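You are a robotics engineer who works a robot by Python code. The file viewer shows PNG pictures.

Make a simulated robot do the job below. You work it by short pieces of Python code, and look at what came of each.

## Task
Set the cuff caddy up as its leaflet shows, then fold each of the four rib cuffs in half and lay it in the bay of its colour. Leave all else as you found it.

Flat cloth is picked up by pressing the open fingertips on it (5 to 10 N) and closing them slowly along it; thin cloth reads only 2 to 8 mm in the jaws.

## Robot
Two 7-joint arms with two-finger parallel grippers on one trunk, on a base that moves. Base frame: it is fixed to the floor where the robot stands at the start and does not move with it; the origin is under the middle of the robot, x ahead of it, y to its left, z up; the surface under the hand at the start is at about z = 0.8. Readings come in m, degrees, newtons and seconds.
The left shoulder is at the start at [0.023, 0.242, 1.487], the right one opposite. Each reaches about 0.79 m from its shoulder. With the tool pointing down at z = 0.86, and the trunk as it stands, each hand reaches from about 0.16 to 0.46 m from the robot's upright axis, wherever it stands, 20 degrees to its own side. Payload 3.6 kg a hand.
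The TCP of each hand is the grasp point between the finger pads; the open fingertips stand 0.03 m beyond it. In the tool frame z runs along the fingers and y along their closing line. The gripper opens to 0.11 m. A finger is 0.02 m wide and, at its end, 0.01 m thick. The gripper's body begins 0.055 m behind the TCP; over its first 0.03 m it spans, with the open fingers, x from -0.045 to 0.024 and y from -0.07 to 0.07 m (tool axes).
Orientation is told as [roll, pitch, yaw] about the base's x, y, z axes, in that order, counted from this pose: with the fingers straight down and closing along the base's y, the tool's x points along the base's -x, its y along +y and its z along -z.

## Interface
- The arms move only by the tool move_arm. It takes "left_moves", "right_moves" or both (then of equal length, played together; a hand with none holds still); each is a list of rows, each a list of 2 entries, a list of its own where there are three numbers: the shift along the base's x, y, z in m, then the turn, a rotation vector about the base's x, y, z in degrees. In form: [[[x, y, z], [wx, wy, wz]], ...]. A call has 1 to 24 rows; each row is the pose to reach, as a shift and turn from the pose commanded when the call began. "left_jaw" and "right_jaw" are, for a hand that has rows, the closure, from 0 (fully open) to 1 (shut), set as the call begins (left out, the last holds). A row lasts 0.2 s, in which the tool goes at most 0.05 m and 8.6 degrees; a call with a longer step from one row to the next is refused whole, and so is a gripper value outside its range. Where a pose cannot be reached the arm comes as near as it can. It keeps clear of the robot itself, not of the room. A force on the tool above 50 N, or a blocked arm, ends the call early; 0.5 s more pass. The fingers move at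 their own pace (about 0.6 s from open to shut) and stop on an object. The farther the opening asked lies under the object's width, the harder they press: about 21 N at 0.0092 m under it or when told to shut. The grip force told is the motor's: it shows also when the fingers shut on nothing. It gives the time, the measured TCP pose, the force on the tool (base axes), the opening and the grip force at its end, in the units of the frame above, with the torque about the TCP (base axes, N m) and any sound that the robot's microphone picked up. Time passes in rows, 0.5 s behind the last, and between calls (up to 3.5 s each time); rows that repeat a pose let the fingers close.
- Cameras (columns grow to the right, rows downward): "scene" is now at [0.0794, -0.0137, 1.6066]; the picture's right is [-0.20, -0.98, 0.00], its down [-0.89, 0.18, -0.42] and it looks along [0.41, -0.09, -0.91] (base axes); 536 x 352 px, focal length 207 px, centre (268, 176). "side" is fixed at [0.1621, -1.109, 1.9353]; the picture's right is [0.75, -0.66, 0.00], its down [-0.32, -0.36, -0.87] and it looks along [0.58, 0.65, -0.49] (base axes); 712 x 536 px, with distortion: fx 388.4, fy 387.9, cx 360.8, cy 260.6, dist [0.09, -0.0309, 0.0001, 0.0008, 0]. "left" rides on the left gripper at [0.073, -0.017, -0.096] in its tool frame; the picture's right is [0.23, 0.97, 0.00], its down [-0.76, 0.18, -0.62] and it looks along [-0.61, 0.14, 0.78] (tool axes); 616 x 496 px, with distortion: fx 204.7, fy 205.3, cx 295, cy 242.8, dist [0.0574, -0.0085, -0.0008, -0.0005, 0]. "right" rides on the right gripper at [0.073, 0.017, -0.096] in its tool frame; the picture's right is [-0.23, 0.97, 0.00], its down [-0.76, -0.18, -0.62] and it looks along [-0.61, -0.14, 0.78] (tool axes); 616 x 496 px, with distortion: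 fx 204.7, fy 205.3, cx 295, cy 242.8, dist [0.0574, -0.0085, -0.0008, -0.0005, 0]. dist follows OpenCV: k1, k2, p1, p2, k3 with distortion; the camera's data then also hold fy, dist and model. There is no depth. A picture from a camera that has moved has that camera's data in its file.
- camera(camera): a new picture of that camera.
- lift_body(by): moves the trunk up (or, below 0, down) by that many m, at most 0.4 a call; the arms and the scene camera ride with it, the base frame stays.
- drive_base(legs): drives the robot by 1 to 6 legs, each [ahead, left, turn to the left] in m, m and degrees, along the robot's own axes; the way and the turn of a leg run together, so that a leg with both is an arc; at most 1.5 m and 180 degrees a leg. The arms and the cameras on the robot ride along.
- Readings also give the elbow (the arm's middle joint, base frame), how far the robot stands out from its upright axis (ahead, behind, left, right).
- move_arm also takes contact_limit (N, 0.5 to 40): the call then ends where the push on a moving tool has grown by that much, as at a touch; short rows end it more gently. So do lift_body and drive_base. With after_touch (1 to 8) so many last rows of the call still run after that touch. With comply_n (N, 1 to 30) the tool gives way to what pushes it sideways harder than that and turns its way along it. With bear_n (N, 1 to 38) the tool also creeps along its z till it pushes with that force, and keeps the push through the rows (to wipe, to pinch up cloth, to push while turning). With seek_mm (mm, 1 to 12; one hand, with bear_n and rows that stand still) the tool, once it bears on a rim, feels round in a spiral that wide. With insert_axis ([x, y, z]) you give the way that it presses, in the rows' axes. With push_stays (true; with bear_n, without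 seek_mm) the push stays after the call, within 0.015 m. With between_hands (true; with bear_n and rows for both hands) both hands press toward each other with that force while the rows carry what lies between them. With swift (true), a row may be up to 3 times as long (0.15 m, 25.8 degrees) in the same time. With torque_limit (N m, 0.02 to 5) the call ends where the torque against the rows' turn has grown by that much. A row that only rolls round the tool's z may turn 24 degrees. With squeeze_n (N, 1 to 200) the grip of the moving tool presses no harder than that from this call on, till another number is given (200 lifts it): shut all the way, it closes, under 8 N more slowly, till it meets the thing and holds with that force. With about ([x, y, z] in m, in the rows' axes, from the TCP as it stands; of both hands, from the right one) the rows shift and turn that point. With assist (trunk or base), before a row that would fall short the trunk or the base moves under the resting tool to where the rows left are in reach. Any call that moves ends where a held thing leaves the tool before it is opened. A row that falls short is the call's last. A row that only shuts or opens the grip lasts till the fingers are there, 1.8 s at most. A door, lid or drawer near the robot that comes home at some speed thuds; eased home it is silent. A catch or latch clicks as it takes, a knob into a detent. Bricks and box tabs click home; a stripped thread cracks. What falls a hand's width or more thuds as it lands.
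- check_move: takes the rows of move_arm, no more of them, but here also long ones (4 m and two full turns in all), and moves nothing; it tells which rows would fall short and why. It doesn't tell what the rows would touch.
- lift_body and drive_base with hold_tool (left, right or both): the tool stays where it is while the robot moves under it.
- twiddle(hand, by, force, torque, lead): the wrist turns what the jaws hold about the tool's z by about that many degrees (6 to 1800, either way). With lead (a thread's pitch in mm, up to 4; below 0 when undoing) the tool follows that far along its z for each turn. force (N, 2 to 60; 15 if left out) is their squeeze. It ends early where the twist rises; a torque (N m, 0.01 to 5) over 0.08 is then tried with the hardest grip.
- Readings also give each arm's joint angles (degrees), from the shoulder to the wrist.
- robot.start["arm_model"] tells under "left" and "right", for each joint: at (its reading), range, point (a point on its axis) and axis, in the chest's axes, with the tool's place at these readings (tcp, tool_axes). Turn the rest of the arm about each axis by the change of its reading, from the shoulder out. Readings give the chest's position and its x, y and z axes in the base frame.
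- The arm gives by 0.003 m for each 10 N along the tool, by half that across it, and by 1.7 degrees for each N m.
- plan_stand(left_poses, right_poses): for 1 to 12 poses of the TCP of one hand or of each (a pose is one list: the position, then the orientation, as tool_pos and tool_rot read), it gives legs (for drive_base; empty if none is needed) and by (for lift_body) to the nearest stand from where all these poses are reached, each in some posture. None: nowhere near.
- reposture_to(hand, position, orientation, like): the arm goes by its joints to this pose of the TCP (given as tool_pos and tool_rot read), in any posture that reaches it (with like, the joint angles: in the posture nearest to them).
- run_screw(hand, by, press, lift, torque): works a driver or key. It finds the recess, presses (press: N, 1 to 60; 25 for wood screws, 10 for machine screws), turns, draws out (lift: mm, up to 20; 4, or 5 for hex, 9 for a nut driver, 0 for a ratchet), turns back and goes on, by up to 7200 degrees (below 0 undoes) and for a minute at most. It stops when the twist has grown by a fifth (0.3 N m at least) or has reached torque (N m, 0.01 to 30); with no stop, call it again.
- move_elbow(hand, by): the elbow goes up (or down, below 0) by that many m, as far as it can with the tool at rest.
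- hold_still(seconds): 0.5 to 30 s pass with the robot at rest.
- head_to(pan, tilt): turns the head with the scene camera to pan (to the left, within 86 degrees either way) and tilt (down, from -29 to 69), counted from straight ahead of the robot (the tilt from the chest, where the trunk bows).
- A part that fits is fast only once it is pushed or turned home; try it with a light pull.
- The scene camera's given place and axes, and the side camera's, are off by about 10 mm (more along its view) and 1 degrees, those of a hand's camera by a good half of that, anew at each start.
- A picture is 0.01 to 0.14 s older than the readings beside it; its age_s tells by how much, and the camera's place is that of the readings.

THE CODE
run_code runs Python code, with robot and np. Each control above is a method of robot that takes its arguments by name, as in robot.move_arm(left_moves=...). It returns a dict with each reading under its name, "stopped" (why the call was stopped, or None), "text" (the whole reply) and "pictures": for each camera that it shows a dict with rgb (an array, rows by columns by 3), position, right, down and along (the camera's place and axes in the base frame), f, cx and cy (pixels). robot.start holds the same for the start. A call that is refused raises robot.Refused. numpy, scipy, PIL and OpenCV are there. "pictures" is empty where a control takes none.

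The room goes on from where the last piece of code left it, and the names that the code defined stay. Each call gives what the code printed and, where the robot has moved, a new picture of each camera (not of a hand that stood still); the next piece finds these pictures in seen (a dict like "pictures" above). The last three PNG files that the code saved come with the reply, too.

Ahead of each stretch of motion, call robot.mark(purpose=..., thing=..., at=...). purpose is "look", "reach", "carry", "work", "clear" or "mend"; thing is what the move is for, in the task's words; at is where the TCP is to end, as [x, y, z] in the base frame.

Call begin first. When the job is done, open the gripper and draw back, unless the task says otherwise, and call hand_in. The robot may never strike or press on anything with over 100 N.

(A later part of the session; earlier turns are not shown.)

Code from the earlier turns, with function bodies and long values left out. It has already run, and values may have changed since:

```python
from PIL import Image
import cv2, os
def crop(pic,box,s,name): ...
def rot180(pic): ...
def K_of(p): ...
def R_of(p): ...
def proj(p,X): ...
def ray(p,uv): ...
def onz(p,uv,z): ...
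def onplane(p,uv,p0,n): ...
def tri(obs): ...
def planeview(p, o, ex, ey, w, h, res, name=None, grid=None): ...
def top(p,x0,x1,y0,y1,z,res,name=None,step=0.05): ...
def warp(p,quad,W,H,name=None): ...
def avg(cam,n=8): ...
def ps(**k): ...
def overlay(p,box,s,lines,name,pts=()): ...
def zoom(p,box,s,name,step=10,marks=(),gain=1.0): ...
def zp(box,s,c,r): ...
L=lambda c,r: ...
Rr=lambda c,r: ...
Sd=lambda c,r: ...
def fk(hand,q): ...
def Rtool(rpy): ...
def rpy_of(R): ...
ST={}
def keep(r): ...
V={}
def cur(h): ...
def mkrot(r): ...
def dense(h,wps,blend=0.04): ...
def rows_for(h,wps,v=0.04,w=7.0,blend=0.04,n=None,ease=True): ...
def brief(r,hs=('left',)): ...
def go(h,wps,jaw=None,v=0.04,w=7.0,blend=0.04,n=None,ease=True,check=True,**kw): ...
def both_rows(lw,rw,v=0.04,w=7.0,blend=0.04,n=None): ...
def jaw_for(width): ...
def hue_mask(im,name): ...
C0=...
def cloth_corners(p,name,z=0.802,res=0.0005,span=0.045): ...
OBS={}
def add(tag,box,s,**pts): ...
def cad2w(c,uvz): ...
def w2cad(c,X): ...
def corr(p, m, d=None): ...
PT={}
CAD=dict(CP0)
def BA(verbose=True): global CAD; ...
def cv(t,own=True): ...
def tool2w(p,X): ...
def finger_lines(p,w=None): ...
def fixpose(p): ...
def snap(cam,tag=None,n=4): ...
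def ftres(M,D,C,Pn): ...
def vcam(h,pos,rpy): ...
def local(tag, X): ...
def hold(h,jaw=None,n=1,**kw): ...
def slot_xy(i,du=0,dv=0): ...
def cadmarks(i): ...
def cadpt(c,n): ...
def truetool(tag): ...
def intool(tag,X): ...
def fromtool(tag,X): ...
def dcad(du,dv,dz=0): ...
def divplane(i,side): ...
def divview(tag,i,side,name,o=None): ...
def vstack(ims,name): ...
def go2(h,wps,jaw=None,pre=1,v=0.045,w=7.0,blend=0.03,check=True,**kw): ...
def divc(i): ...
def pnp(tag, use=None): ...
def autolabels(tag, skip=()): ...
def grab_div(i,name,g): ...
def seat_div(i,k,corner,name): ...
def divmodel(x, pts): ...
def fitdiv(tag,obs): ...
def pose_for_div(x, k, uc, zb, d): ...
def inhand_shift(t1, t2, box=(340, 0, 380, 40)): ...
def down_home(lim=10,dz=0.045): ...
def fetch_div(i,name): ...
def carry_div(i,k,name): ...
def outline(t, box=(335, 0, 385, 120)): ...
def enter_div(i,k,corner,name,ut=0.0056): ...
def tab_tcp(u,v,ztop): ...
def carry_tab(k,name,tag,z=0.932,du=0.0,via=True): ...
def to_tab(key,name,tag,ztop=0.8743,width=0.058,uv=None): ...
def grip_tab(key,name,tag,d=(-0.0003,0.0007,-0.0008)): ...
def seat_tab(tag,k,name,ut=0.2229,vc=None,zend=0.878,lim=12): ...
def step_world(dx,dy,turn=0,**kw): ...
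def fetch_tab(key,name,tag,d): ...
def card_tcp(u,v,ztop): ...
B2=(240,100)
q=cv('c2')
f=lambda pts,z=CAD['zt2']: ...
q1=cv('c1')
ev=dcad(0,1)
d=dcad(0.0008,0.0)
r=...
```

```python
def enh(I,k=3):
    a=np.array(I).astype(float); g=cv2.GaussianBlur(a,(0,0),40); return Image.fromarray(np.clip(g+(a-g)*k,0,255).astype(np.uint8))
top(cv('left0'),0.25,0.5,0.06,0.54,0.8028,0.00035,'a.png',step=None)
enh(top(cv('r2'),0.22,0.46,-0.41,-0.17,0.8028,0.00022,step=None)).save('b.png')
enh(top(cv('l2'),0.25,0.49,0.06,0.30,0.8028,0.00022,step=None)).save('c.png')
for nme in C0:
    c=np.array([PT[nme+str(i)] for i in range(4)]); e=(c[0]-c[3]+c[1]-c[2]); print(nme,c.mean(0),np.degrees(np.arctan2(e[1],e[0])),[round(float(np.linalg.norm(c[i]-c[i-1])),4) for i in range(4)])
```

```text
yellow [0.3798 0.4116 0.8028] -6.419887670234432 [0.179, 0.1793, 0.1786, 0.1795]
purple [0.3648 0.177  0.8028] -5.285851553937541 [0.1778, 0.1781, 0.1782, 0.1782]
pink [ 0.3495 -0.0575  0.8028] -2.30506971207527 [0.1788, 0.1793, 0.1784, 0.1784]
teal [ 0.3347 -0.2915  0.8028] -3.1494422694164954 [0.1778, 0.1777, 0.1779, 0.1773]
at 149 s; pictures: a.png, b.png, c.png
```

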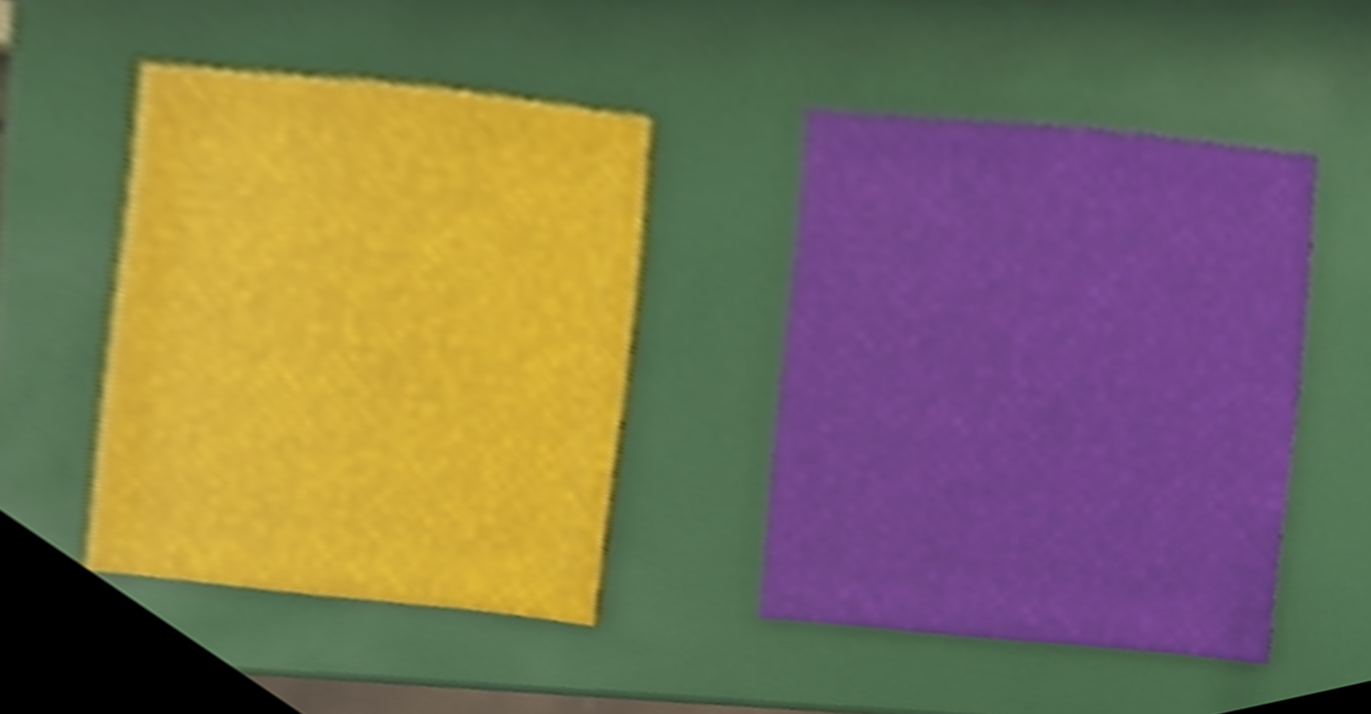

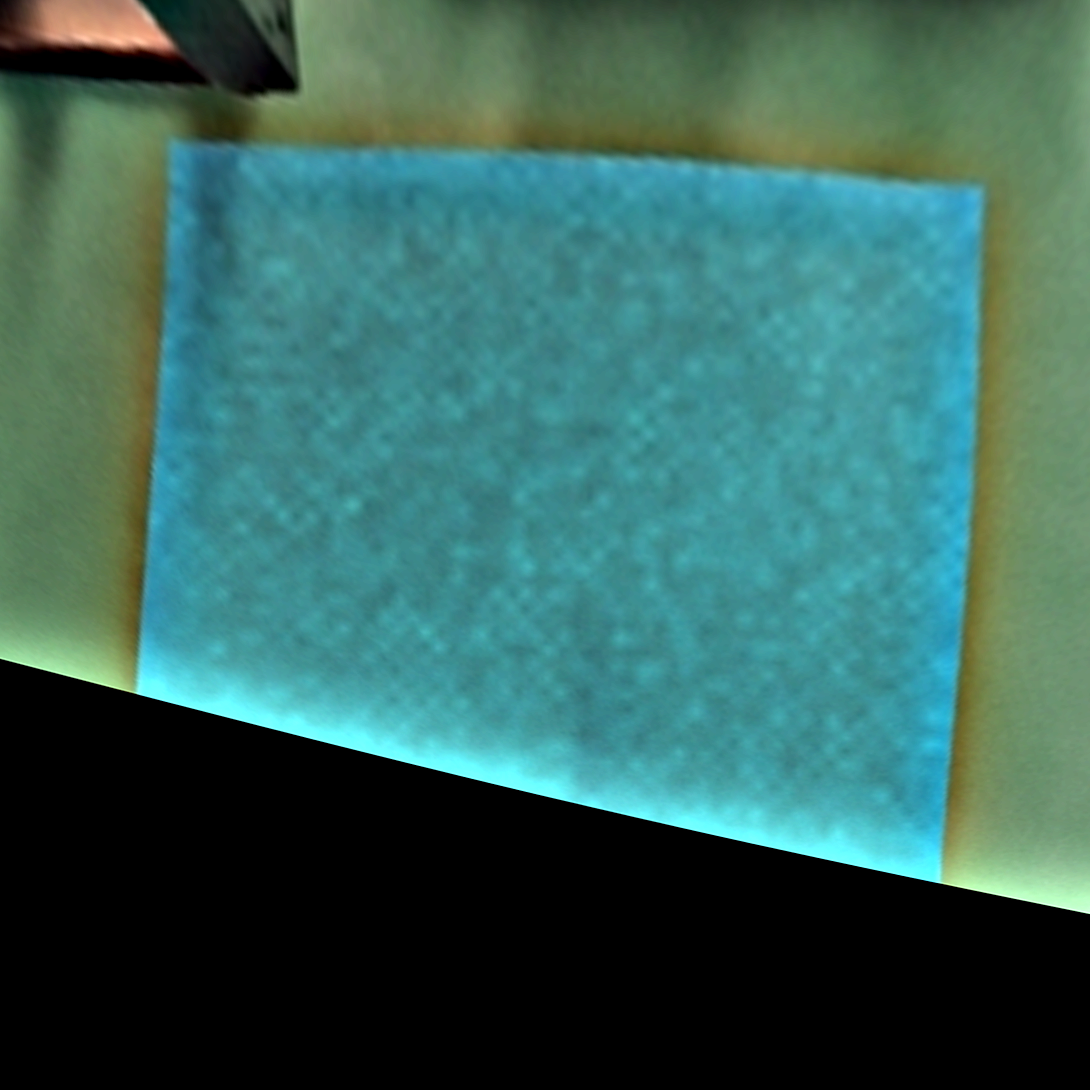

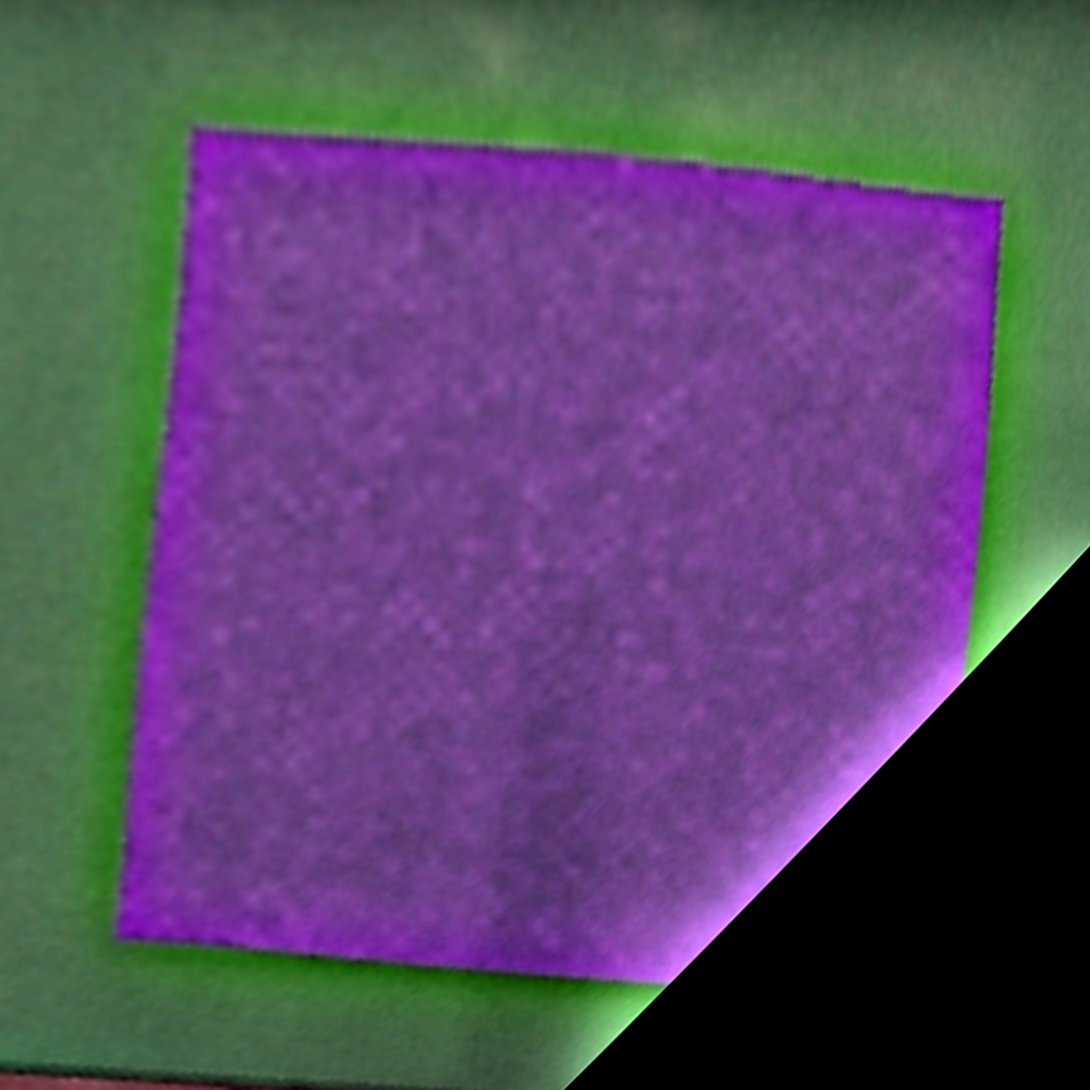

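```python
import inspect
print({k:np.round(v,4).tolist() for k,v in PT.items() if any(c in k for c in ('teal','pink','purple','yellow'))})
print(ST.keys())
from PIL import Image
s=snap('scene','s_ctx'); s2=snap('side','d_ctx')
Image.fromarray(V['s_ctx']['rgb'].astype(np.uint8)).resize((1072,704),Image.LANCZOS).save('/tmp/a.png')
Image.fromarray(V['d_ctx']['rgb'].astype(np.uint8)).resize((1424,1072),Image.LANCZOS).save('/tmp/b.png')
```

```text
{'pink0': [0.4425, 0.0285, 0.8029], 'pink1': [0.4348, -0.1507, 0.8028], 'pink2': [0.2566, -0.143, 0.8028], 'pink3': [0.2639, 0.0352, 0.8028], 'purple0': [0.4616, 0.2575, 0.8028], 'purple1': [0.4453, 0.0801, 0.8027], 'purple2': [0.2678, 0.0965, 0.8028], 'purple3': [0.2846, 0.2739, 0.8028], 'teal0': [0.4287, -0.2077, 0.8028], 'teal1': [0.4183, -0.3851, 0.8028], 'teal2': [0.2407, -0.3751, 0.8028], 'teal3': [0.2512, -0.1981, 0.8028], 'yellow0': [0.4786, 0.4907, 0.8028], 'yellow1': [0.4587, 0.3125, 0.8029], 'yellow2': [0.2813, 0.3324, 0.8028], 'yellow3': [0.3007, 0.5108, 0.8028]}
dict_keys(['stopped', 't', 'left_tool_pos', 'left_tool_rot', 'left_force', 'left_wrist_torque', 'left_gripper_width', 'left_gripper_force', 'left_joint angles', 'left_elbow', 'right_tool_pos', 'right_tool_rot', 'right_force', 'right_wrist_torque', 'right_gripper_width', 'right_gripper_force', 'right_joint angles', 'right_elbow', 'trunk travel left (down, up)', 'robot x, y, heading', 'stands out', 'chest position', 'chest axes', 'head pan, tilt', 'arm_model', 'left hand out of reach, approached as far as the arm can', "left joints allow a turn about the tool's z of", "right joints allow a turn about the tool's z of", 'left_mean force', 'right_mean force', 'stopped in row 6 (left hand)', 'stopped in row 5 (left hand)', 'stopped in row 4 (left hand)', 'stopped in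 row 7 (left hand)'])
at 149 s; pictures: a.png, b.png
```

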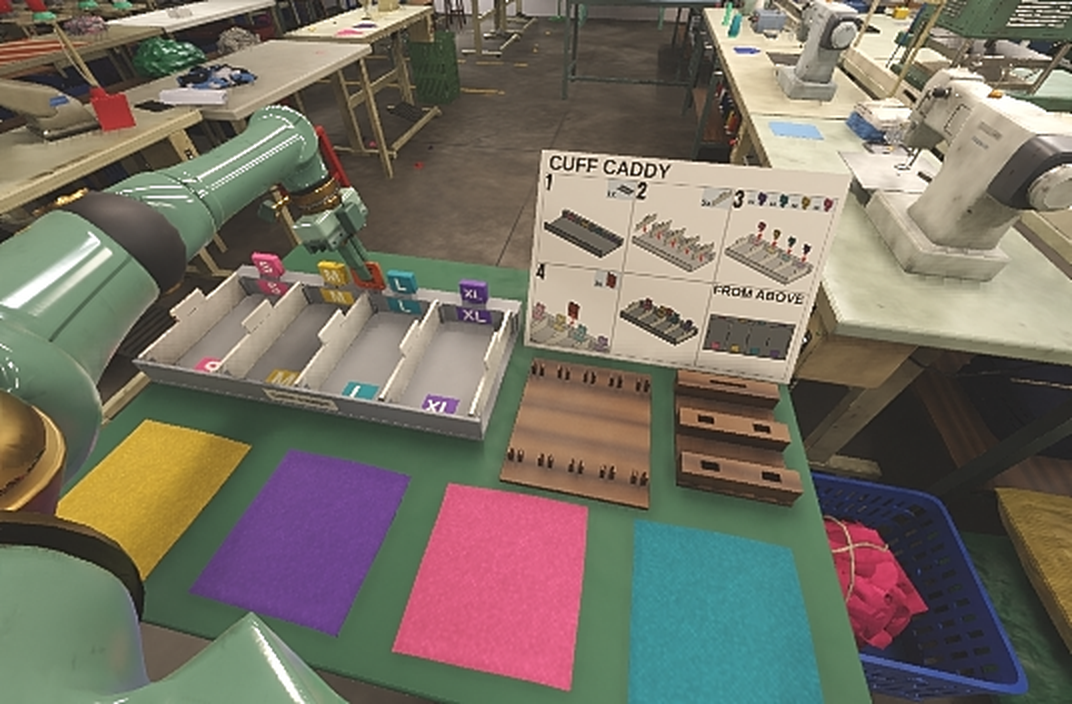

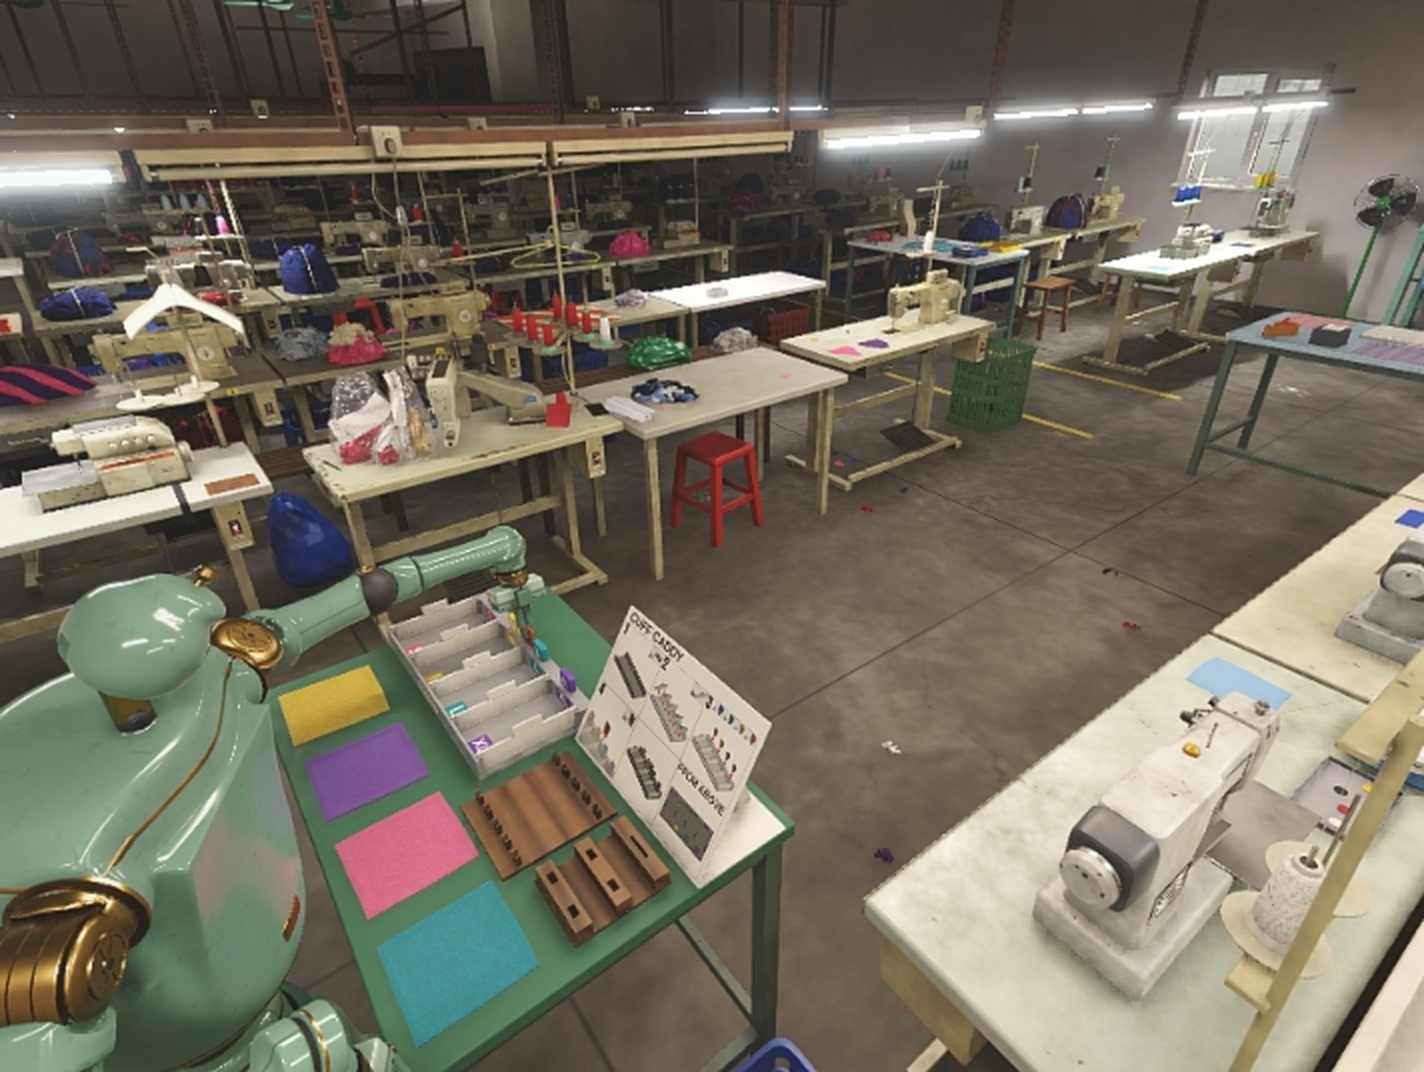

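```python
def cuff(name):
    c=np.array([PT[name+str(i)] for i in range(4)]); cen=c.mean(0)
    ex=((c[0]-c[3])+(c[1]-c[2]))/2; ey=((c[0]-c[1])+(c[3]-c[2]))/2
    yaw=np.degrees((np.arctan2(ex[1],ex[0])+np.arctan2(-ey[0],ey[1]))/2)
    return cen,yaw
p0,R0=cur('left'); print(p0,ST['left_tool_rot'])
c,yw=cuff('teal'); print(c,yw)
up=[(p0+[0,0,0.062],None)]
wps=[(p0+[0,0,0.066],ST['left_tool_rot']),([0.56,0.03,0.985],[0,-8,-48]),([c[0]+0.03,c[1]+0.04,0.93],[0,0,yw]),([c[0],c[1],0.875],[0,0,yw])]
rows=[[[0,0,0],[0,0,0]]]+rows_for('left',wps,0.047,8.0,0.03)
print(len(rows)); print(robot.check_move(left_moves=rows)['text'])
```

```text
[0.756  0.2531 0.9041] [0.19592919946688098, -15.01166604743004, -93.44421601371243]
[ 0.3347 -0.2915  0.8028] -3.2557565144147844
19
every row is in reach
at 149 s; pictures: scene, side
```

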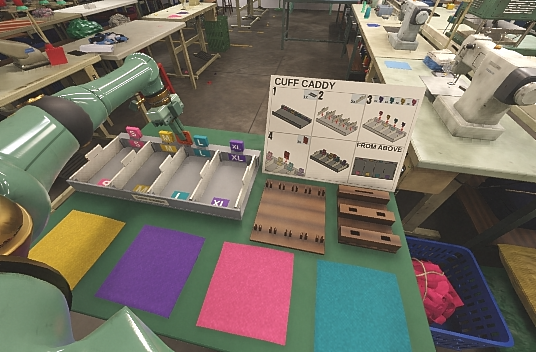

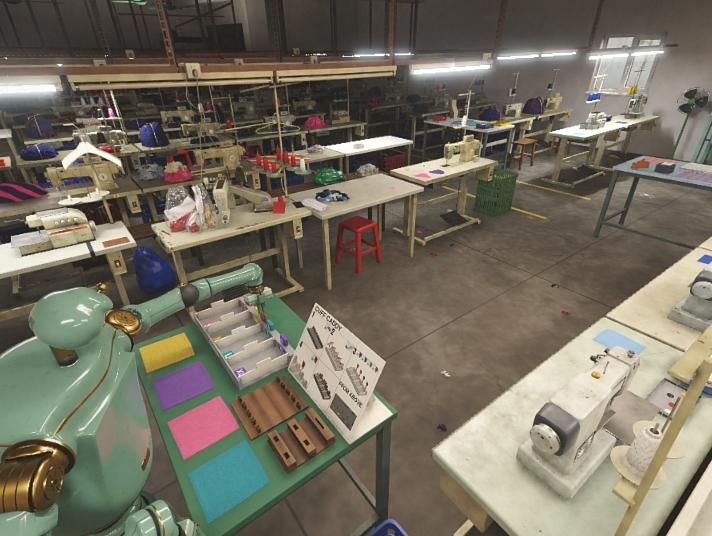

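```python
robot.mark(purpose='clear',thing='lot card',at=[0.756,0.253,0.97])
r=go2('left',[(p0+[0,0,0.05],None)],jaw=jaw_for(0.06),pre=1,v=0.04)
robot.mark(purpose='reach',thing='teal rib cuff',at=[float(c[0]),float(c[1]),0.833])
p1,_=cur('left')
r=go('left',[(p1+[-0.005,-0.005,0.02],None),([0.56,0.03,0.985],[0,-8,-48]),([c[0]+0.03,c[1]+0.04,0.93],[0,0,yw]),([c[0],c[1],0.875],[0,0,yw])],v=0.047,w=8.0,blend=0.03)
q=snap('left','t0')
Image.fromarray(q['rgb'].astype(np.uint8)).resize((1232,992),Image.LANCZOS).save('/tmp/a.png')
top(cv('t0',False),c[0]-0.12,c[0]+0.12,c[1]-0.12,c[1]+0.12,0.8028,0.00025,'/tmp/b.png',step=0)
```

```text
left pos [0.7543, 0.2536, 0.9532] rot [0.2, -14.8, -93.4] F [-0.3, -0.4, 0.0] T [0.04, -0.01, -0.02] w 0.0601 gf 0.0 q [62.1, 69.0, -38.6, 47.0, 122.3, -114.9, -52.5] elb [0.467, 0.2848, 1.1288]
t 150.4 stopped None chest [0.0838, -0.101, 1.1896] ["left joints allow a turn about the tool's z of: [120.0, -230.0]"]
left pos [0.334, -0.292, 0.8753] rot [0.5, -0.2, -3.3] F [-0.2, -0.5, -0.1] T [0.06, -0.02, -0.01] w 0.0601 gf 0.1 q [70.8, 6.5, -85.0, 101.8, 104.6, -120.3, 160.5] elb [0.4661, -0.0368, 1.0452]
t 154.2 stopped None chest [0.0836, -0.1016, 1.1896] ["left joints allow a turn about the tool's z of: [340.0, -10.0]"]
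Traceback (most recent call last):
  File "code82", line 6, in <module>
    q=snap('left','t0')
  File "code22", line 15, in snap
    q=_snap(cam,tag,n); fixpose(q)
                        ~~~~~~~^^^
  File "code22", line 9, in fixpose
    p['tp']=p['position']-Rt@t; p['tr']=rpy_of(Rt)
                                        ~~~~~~^^^^
  File "code9", line 19, in rpy_of
    def rpy_of(R): return Rot.from_matrix(R@R0).as_euler('xyz',degrees=True)
                                          ~^~~
ValueError: matmul: Input operand 1 does not have enough dimensions (has 0, gufunc core with signature (n?,k),(k,m?)->(n?,m?) requires 1)
at 154 s; pictures: scene, left, side
```

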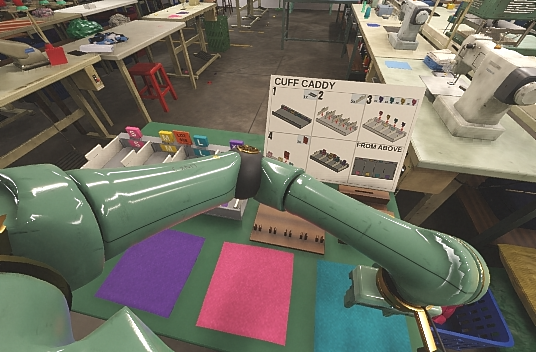

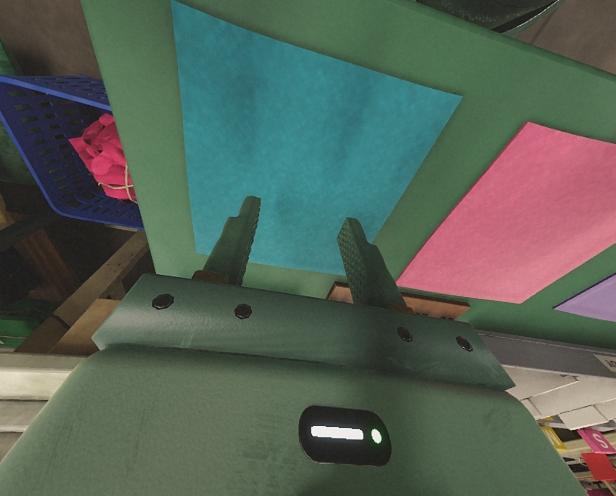

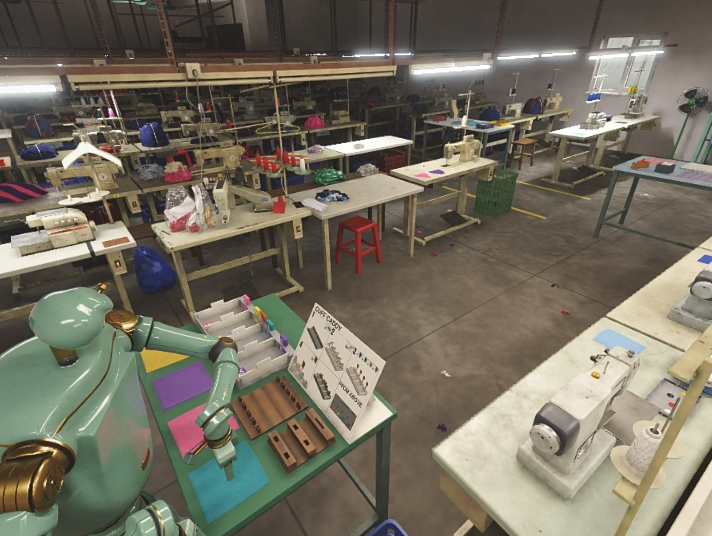

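```python
R0=np.diag([-1.,1.,-1.])
q=snap('left','t0',n=8)
print(q['tp'],q['tr'])
I=top(cv('t0',False),c[0]-0.12,c[0]+0.12,c[1]-0.12,c[1]+0.12,0.8028,0.00025,'/tmp/b.png',step=0)
a=np.array(I).astype(float)
g=cv2.GaussianBlur(a.sum(2),(0,0),4)
m=hue_mask(np.array(I),'teal')
lo,hi=np.percentile(g[m],[1,99])
Image.fromarray(np.clip((g-lo)/(hi-lo)*255,0,255).astype(np.uint8)).save('/tmp/a.png')
cc=cloth_corners(cv('t0',False),'teal')
for k,v in cc.items(): print(k,onz(cv('t0',False),v,0.8028),PT[k])
```

```text
[ 0.3341 -0.2922  0.8754] [ 0.4304 -0.2057 -3.3608]
teal3 [[ 0.2509 -0.2008  0.8028]] [ 0.2512 -0.1981  0.8028]
at 154 s; pictures: b.png, a.png
```

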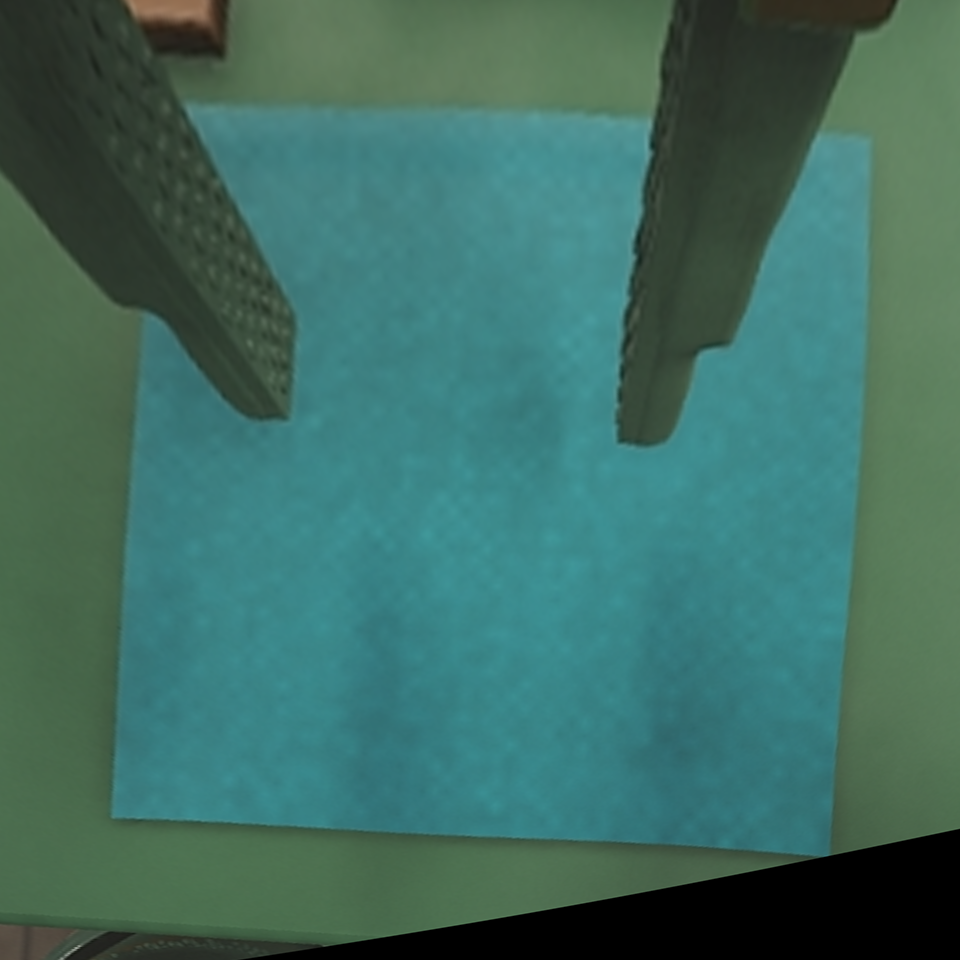

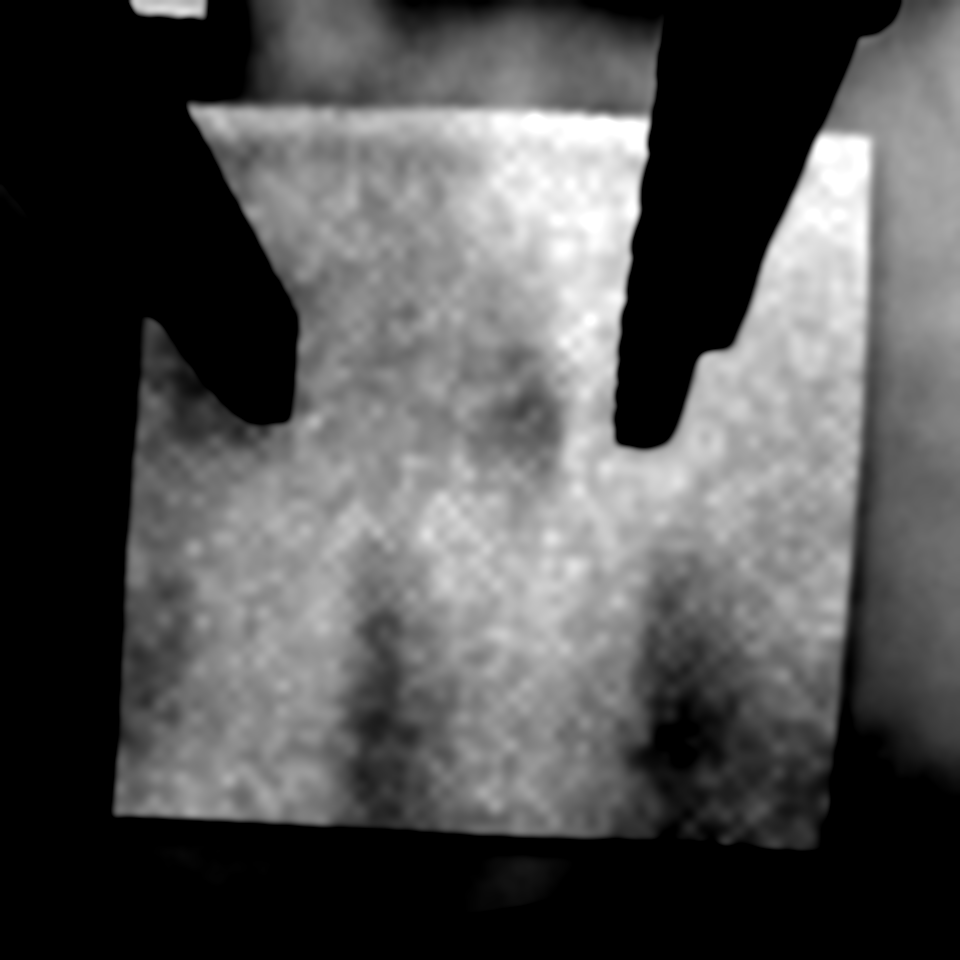

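```python
def edges(tag,name,cen,yaw,z=0.8028,res=0.0005,H=0.13):
    """fit the outline of a flat cuff; returns points of its outline in the cuff's frame"""
    p=cv(tag,False); a=np.radians(yaw); ex=np.array([np.cos(a),np.sin(a),0]); ey=np.array([-np.sin(a),np.cos(a),0])
    o=np.array([cen[0],cen[1],z])+H*ex+H*ey
    im=planeview(p,o,-ey,-ex,2*H,2*H,res); m=hue_mask(im,name)
    m=cv2.morphologyEx(m.astype(np.uint8),cv2.MORPH_OPEN,np.ones((5,5),np.uint8))>0
    out={}
    for u in (-0.07,-0.05,-0.03,0,0.03,0.05,0.07):
        k=int((H-u)/res); row=np.nonzero(m[k])[0]; col=np.nonzero(m[:,k])[0]
        print('%+.2f'%u,'left/right',(np.round([H-row[0]*res,H-(row[-1]+1)*res],4) if len(row) else None),' far/near',(np.round([H-col[0]*res,H-(col[-1]+1)*res],4) if len(col) else None))
    return im
edges('t0','teal',c,yw)
tc=np.array([c[0]+0.0005,c[1]-0.0038])
robot.mark(purpose='reach',thing='teal rib cuff',at=[float(tc[0]),float(tc[1]),0.833])
r=go('left',[([tc[0],tc[1],0.837],[0,0,yw])],v=0.025)
r=hold('left',n=5,bear_n=7)
```

```text
-0.07 left/right [ 0.087  -0.0925]  far/near [ 0.066  -0.0885]
-0.05 left/right [ 0.087 -0.093]  far/near [ 0.022  -0.0885]
-0.03 left/right [ 0.087  -0.0935]  far/near [ 0.0915 -0.0885]
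+0.00 left/right [ 0.0865 -0.094 ]  far/near [ 0.091 -0.089]
+0.03 left/right [ 0.0855 -0.094 ]  far/near [ 0.09  -0.089]
+0.05 left/right [ 0.055 -0.094]  far/near [ 0.089 -0.089]
+0.07 left/right [ 0.0675 -0.093 ]  far/near [ 0.0885 -0.0895]
left pos [0.3353, -0.2951, 0.8369] rot [-0.1, -0.2, -3.3] F [0.1, -0.1, -0.1] T [0.01, 0.02, 0.0] w 0.0601 gf 0.0 q [65.6, 6.3, -85.5, 98.0, 96.3, -116.2, 154.7] elb [0.4531, -0.0311, 1.0189]
t 155.1 stopped None chest [0.0835, -0.1013, 1.1897] ["left joints allow a turn about the tool's z of: [330.0, -20.0]"]
left pos [0.3352, -0.2948, 0.8356] rot [-0.4, 0.2, -3.3] F [-0.7, 1.3, 7.0] T [0.13, 0.03, 0.0] w 0.0605 gf 0.6 q [65.2, 6.6, -85.2, 98.0, 95.9, -115.7, 154.0] elb [0.4528, -0.029, 1.018]
t 156.2 stopped None chest [0.0832, -0.1009, 1.1896] ['left_mean force: [-0.29, 0.55, 6.02]', 'right_mean force: [-0.08, -0.14, 0.51]', "left joints allow a turn about the tool's z of: [320.0, -20.0]"]
at 156 s; pictures: scene, left, side
```

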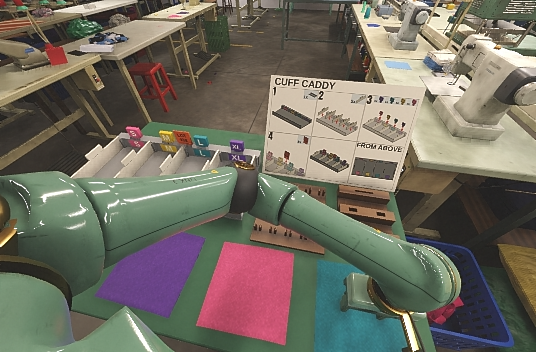

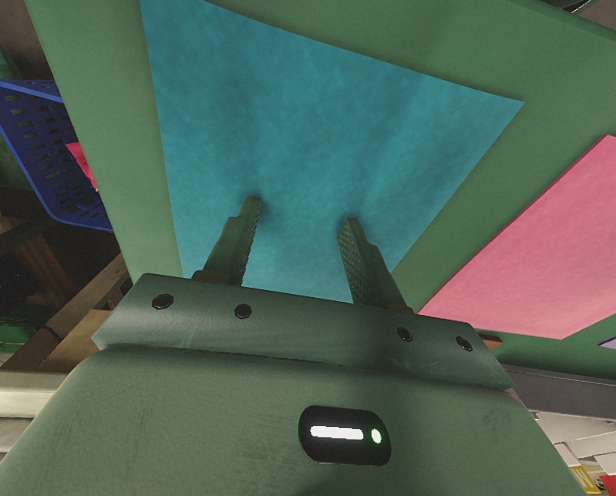

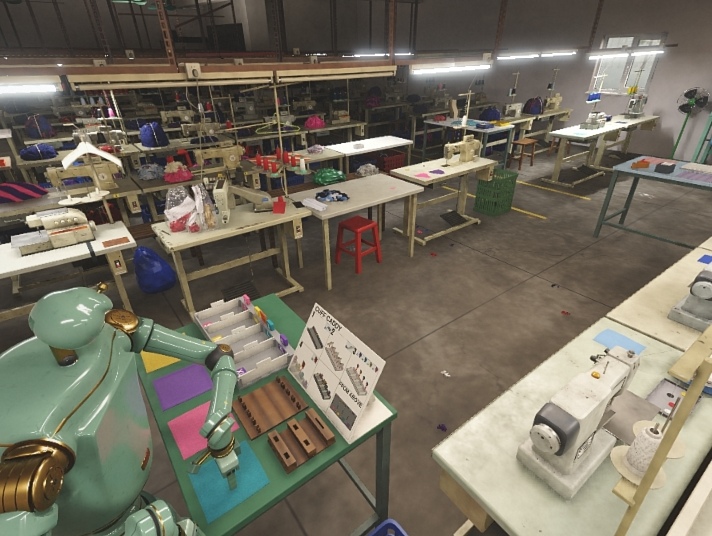

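```python
robot.mark(purpose='work',thing='teal rib cuff (pinch up its fold line)',at=[float(tc[0]),float(tc[1]),0.835])
r=hold('left',jaw=1.0,n=6,bear_n=7,squeeze_n=7.5)
def views(tag,zb=None):
    q=snap('left',tag); s=snap('scene',tag+'s'); d=snap('side',tag+'d',n=6)
    P=np.array(ST['left_tool_pos'])+[0,0,-0.03]
    Image.fromarray(q['rgb'].astype(np.uint8)).crop((0,0,616,360)).resize((1232,720),Image.LANCZOS).save('/tmp/a.png')
    u=proj(cv(tag+'d',False),P)[0]; w=55
    A=Image.fromarray(d['rgb'].astype(np.uint8)).crop((int(u[0]-w),int(u[1]-w),int(u[0]+w),int(u[1]+w))).resize((700,700),Image.LANCZOS)
    u=proj(cv(tag+'s',False),P)[0]; w=85
    B=Image.fromarray(s['rgb'].astype(np.uint8)).crop((int(u[0]-w),int(u[1]-w),int(u[0]+w),int(u[1]+w))).resize((700,700),Image.LANCZOS)
    C=Image.new('RGB',(1400,700)); C.paste(A,(0,0)); C.paste(B,(700,0)); C.save('/tmp/b.png')
views('t1')
```

```text
left pos [0.3355, -0.2948, 0.8356] rot [-0.3, -0.2, -3.3] F [-0.7, 0.8, 6.7] T [0.09, 0.02, -0.01] w 0.0031 gf 8.8 q [65.5, 6.5, -85.6, 98.0, 95.9, -115.6, 154.3] elb [0.454, -0.0301, 1.0189]
t 162.7 stopped None chest [0.0832, -0.101, 1.1896] ['left_mean force: [0.55, 0.46, 6.97]', 'right_mean force: [0.02, -0.26, 0.3]', "left joints allow a turn about the tool's z of: [320.0, -20.0]"]
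at 163 s; pictures: scene, left, side, a.png, b.png
```

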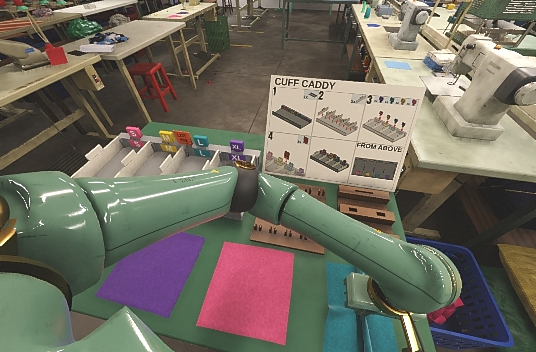

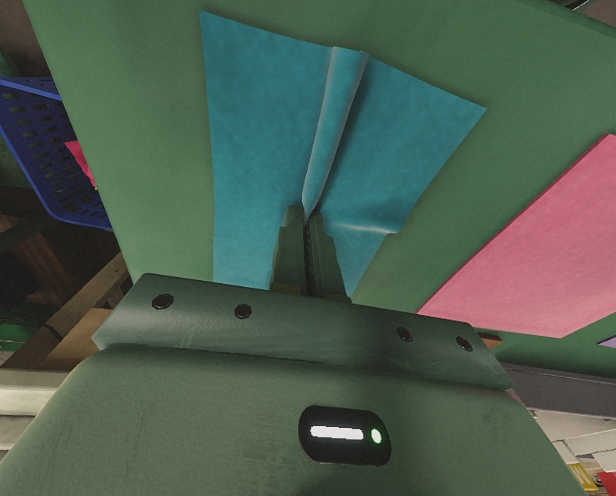

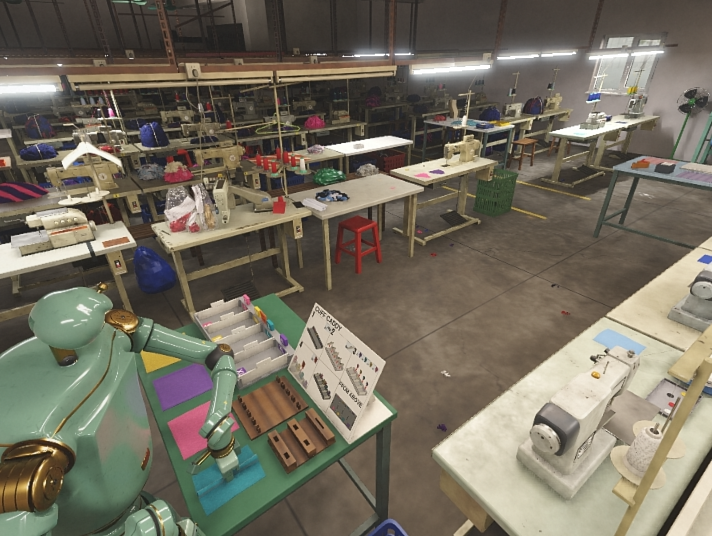

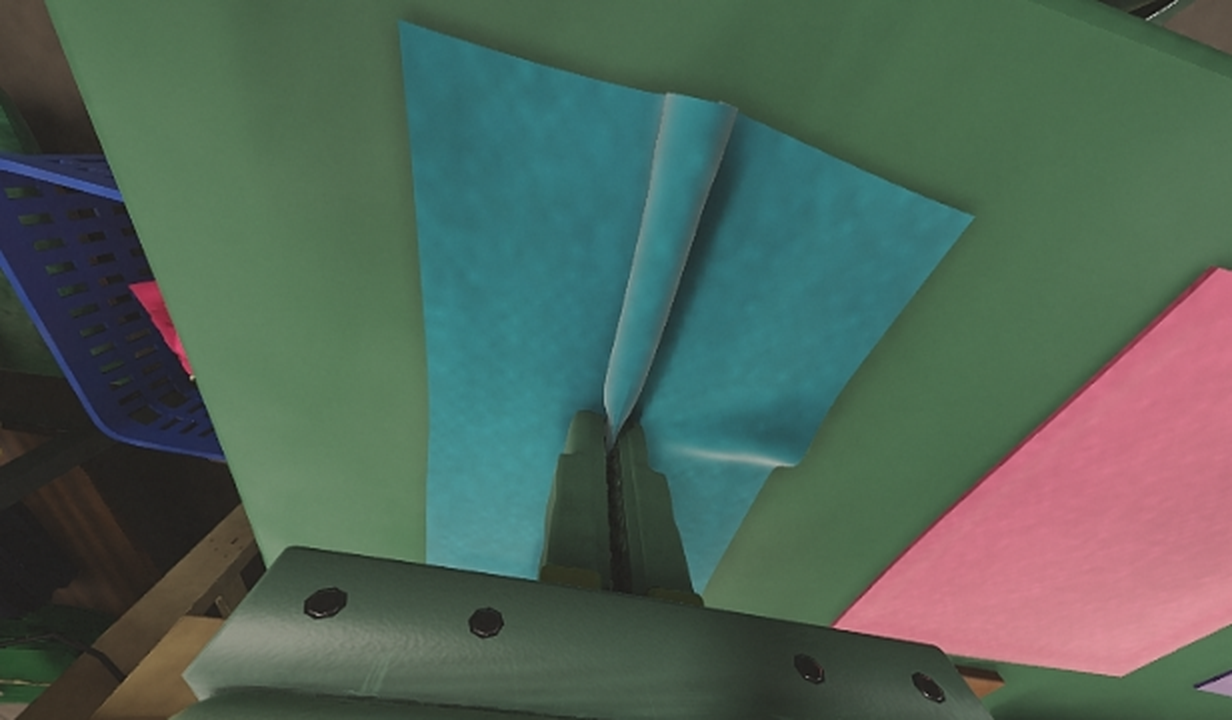

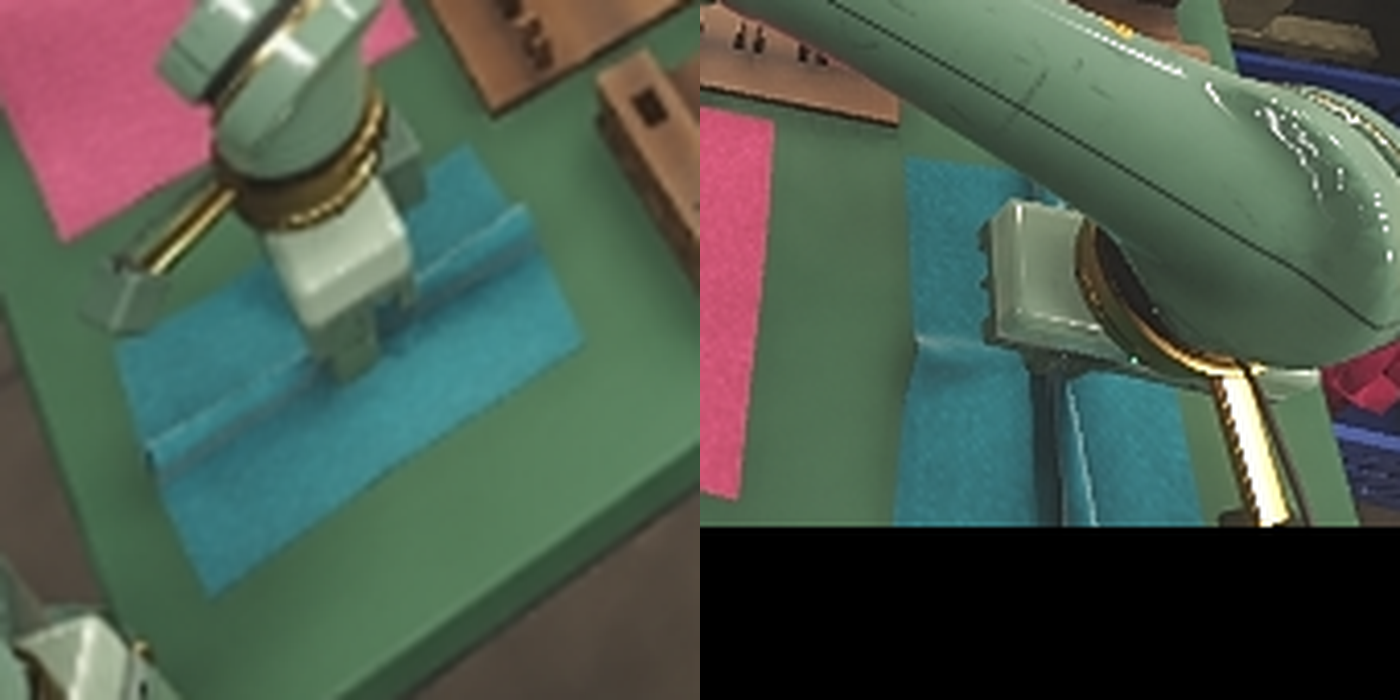

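```python
p1,_=cur('left')
im=edges('t1','teal',p1,yw)
robot.mark(purpose='work',thing='teal rib cuff (fold in half)',at=[float(p1[0]),float(p1[1]),0.925])
r=go('left',[(p1+[0,0,0.04],None)],jaw=1.0,v=0.011,squeeze_n=200)
views('t2')
```

```text
-0.07 left/right [ 0.0745 -0.065 ]  far/near None
-0.05 left/right [ 0.073 -0.064]  far/near [ 0.085  -0.0865]
-0.03 left/right [ 0.0725 -0.063 ]  far/near [ 0.0855 -0.087 ]
+0.00 left/right [ 0.066 -0.062]  far/near [-0.0115 -0.09  ]
+0.03 left/right [ 0.0675 -0.0625]  far/near [ 0.014 -0.088]
+0.05 left/right [ 0.068 -0.063]  far/near [ 0.048 -0.086]
+0.07 left/right [ 0.069 -0.063]  far/near [-0.005  -0.0845]
left pos [0.3351, -0.2948, 0.8731] rot [-0.3, -0.2, -3.3] F [-0.1, -0.1, 0.0] T [0.02, 0.0, -0.01] w 0.0028 gf 21.0 q [71.1, 6.6, -85.5, 101.4, 103.1, -118.2, 159.1] elb [0.4669, -0.0369, 1.0459]
t 164.1 stopped None chest [0.0836, -0.1014, 1.1896] ["left joints allow a turn about the tool's z of: [340.0, -10.0]"]
at 164 s; pictures: scene, left, side, a.png, b.png
```

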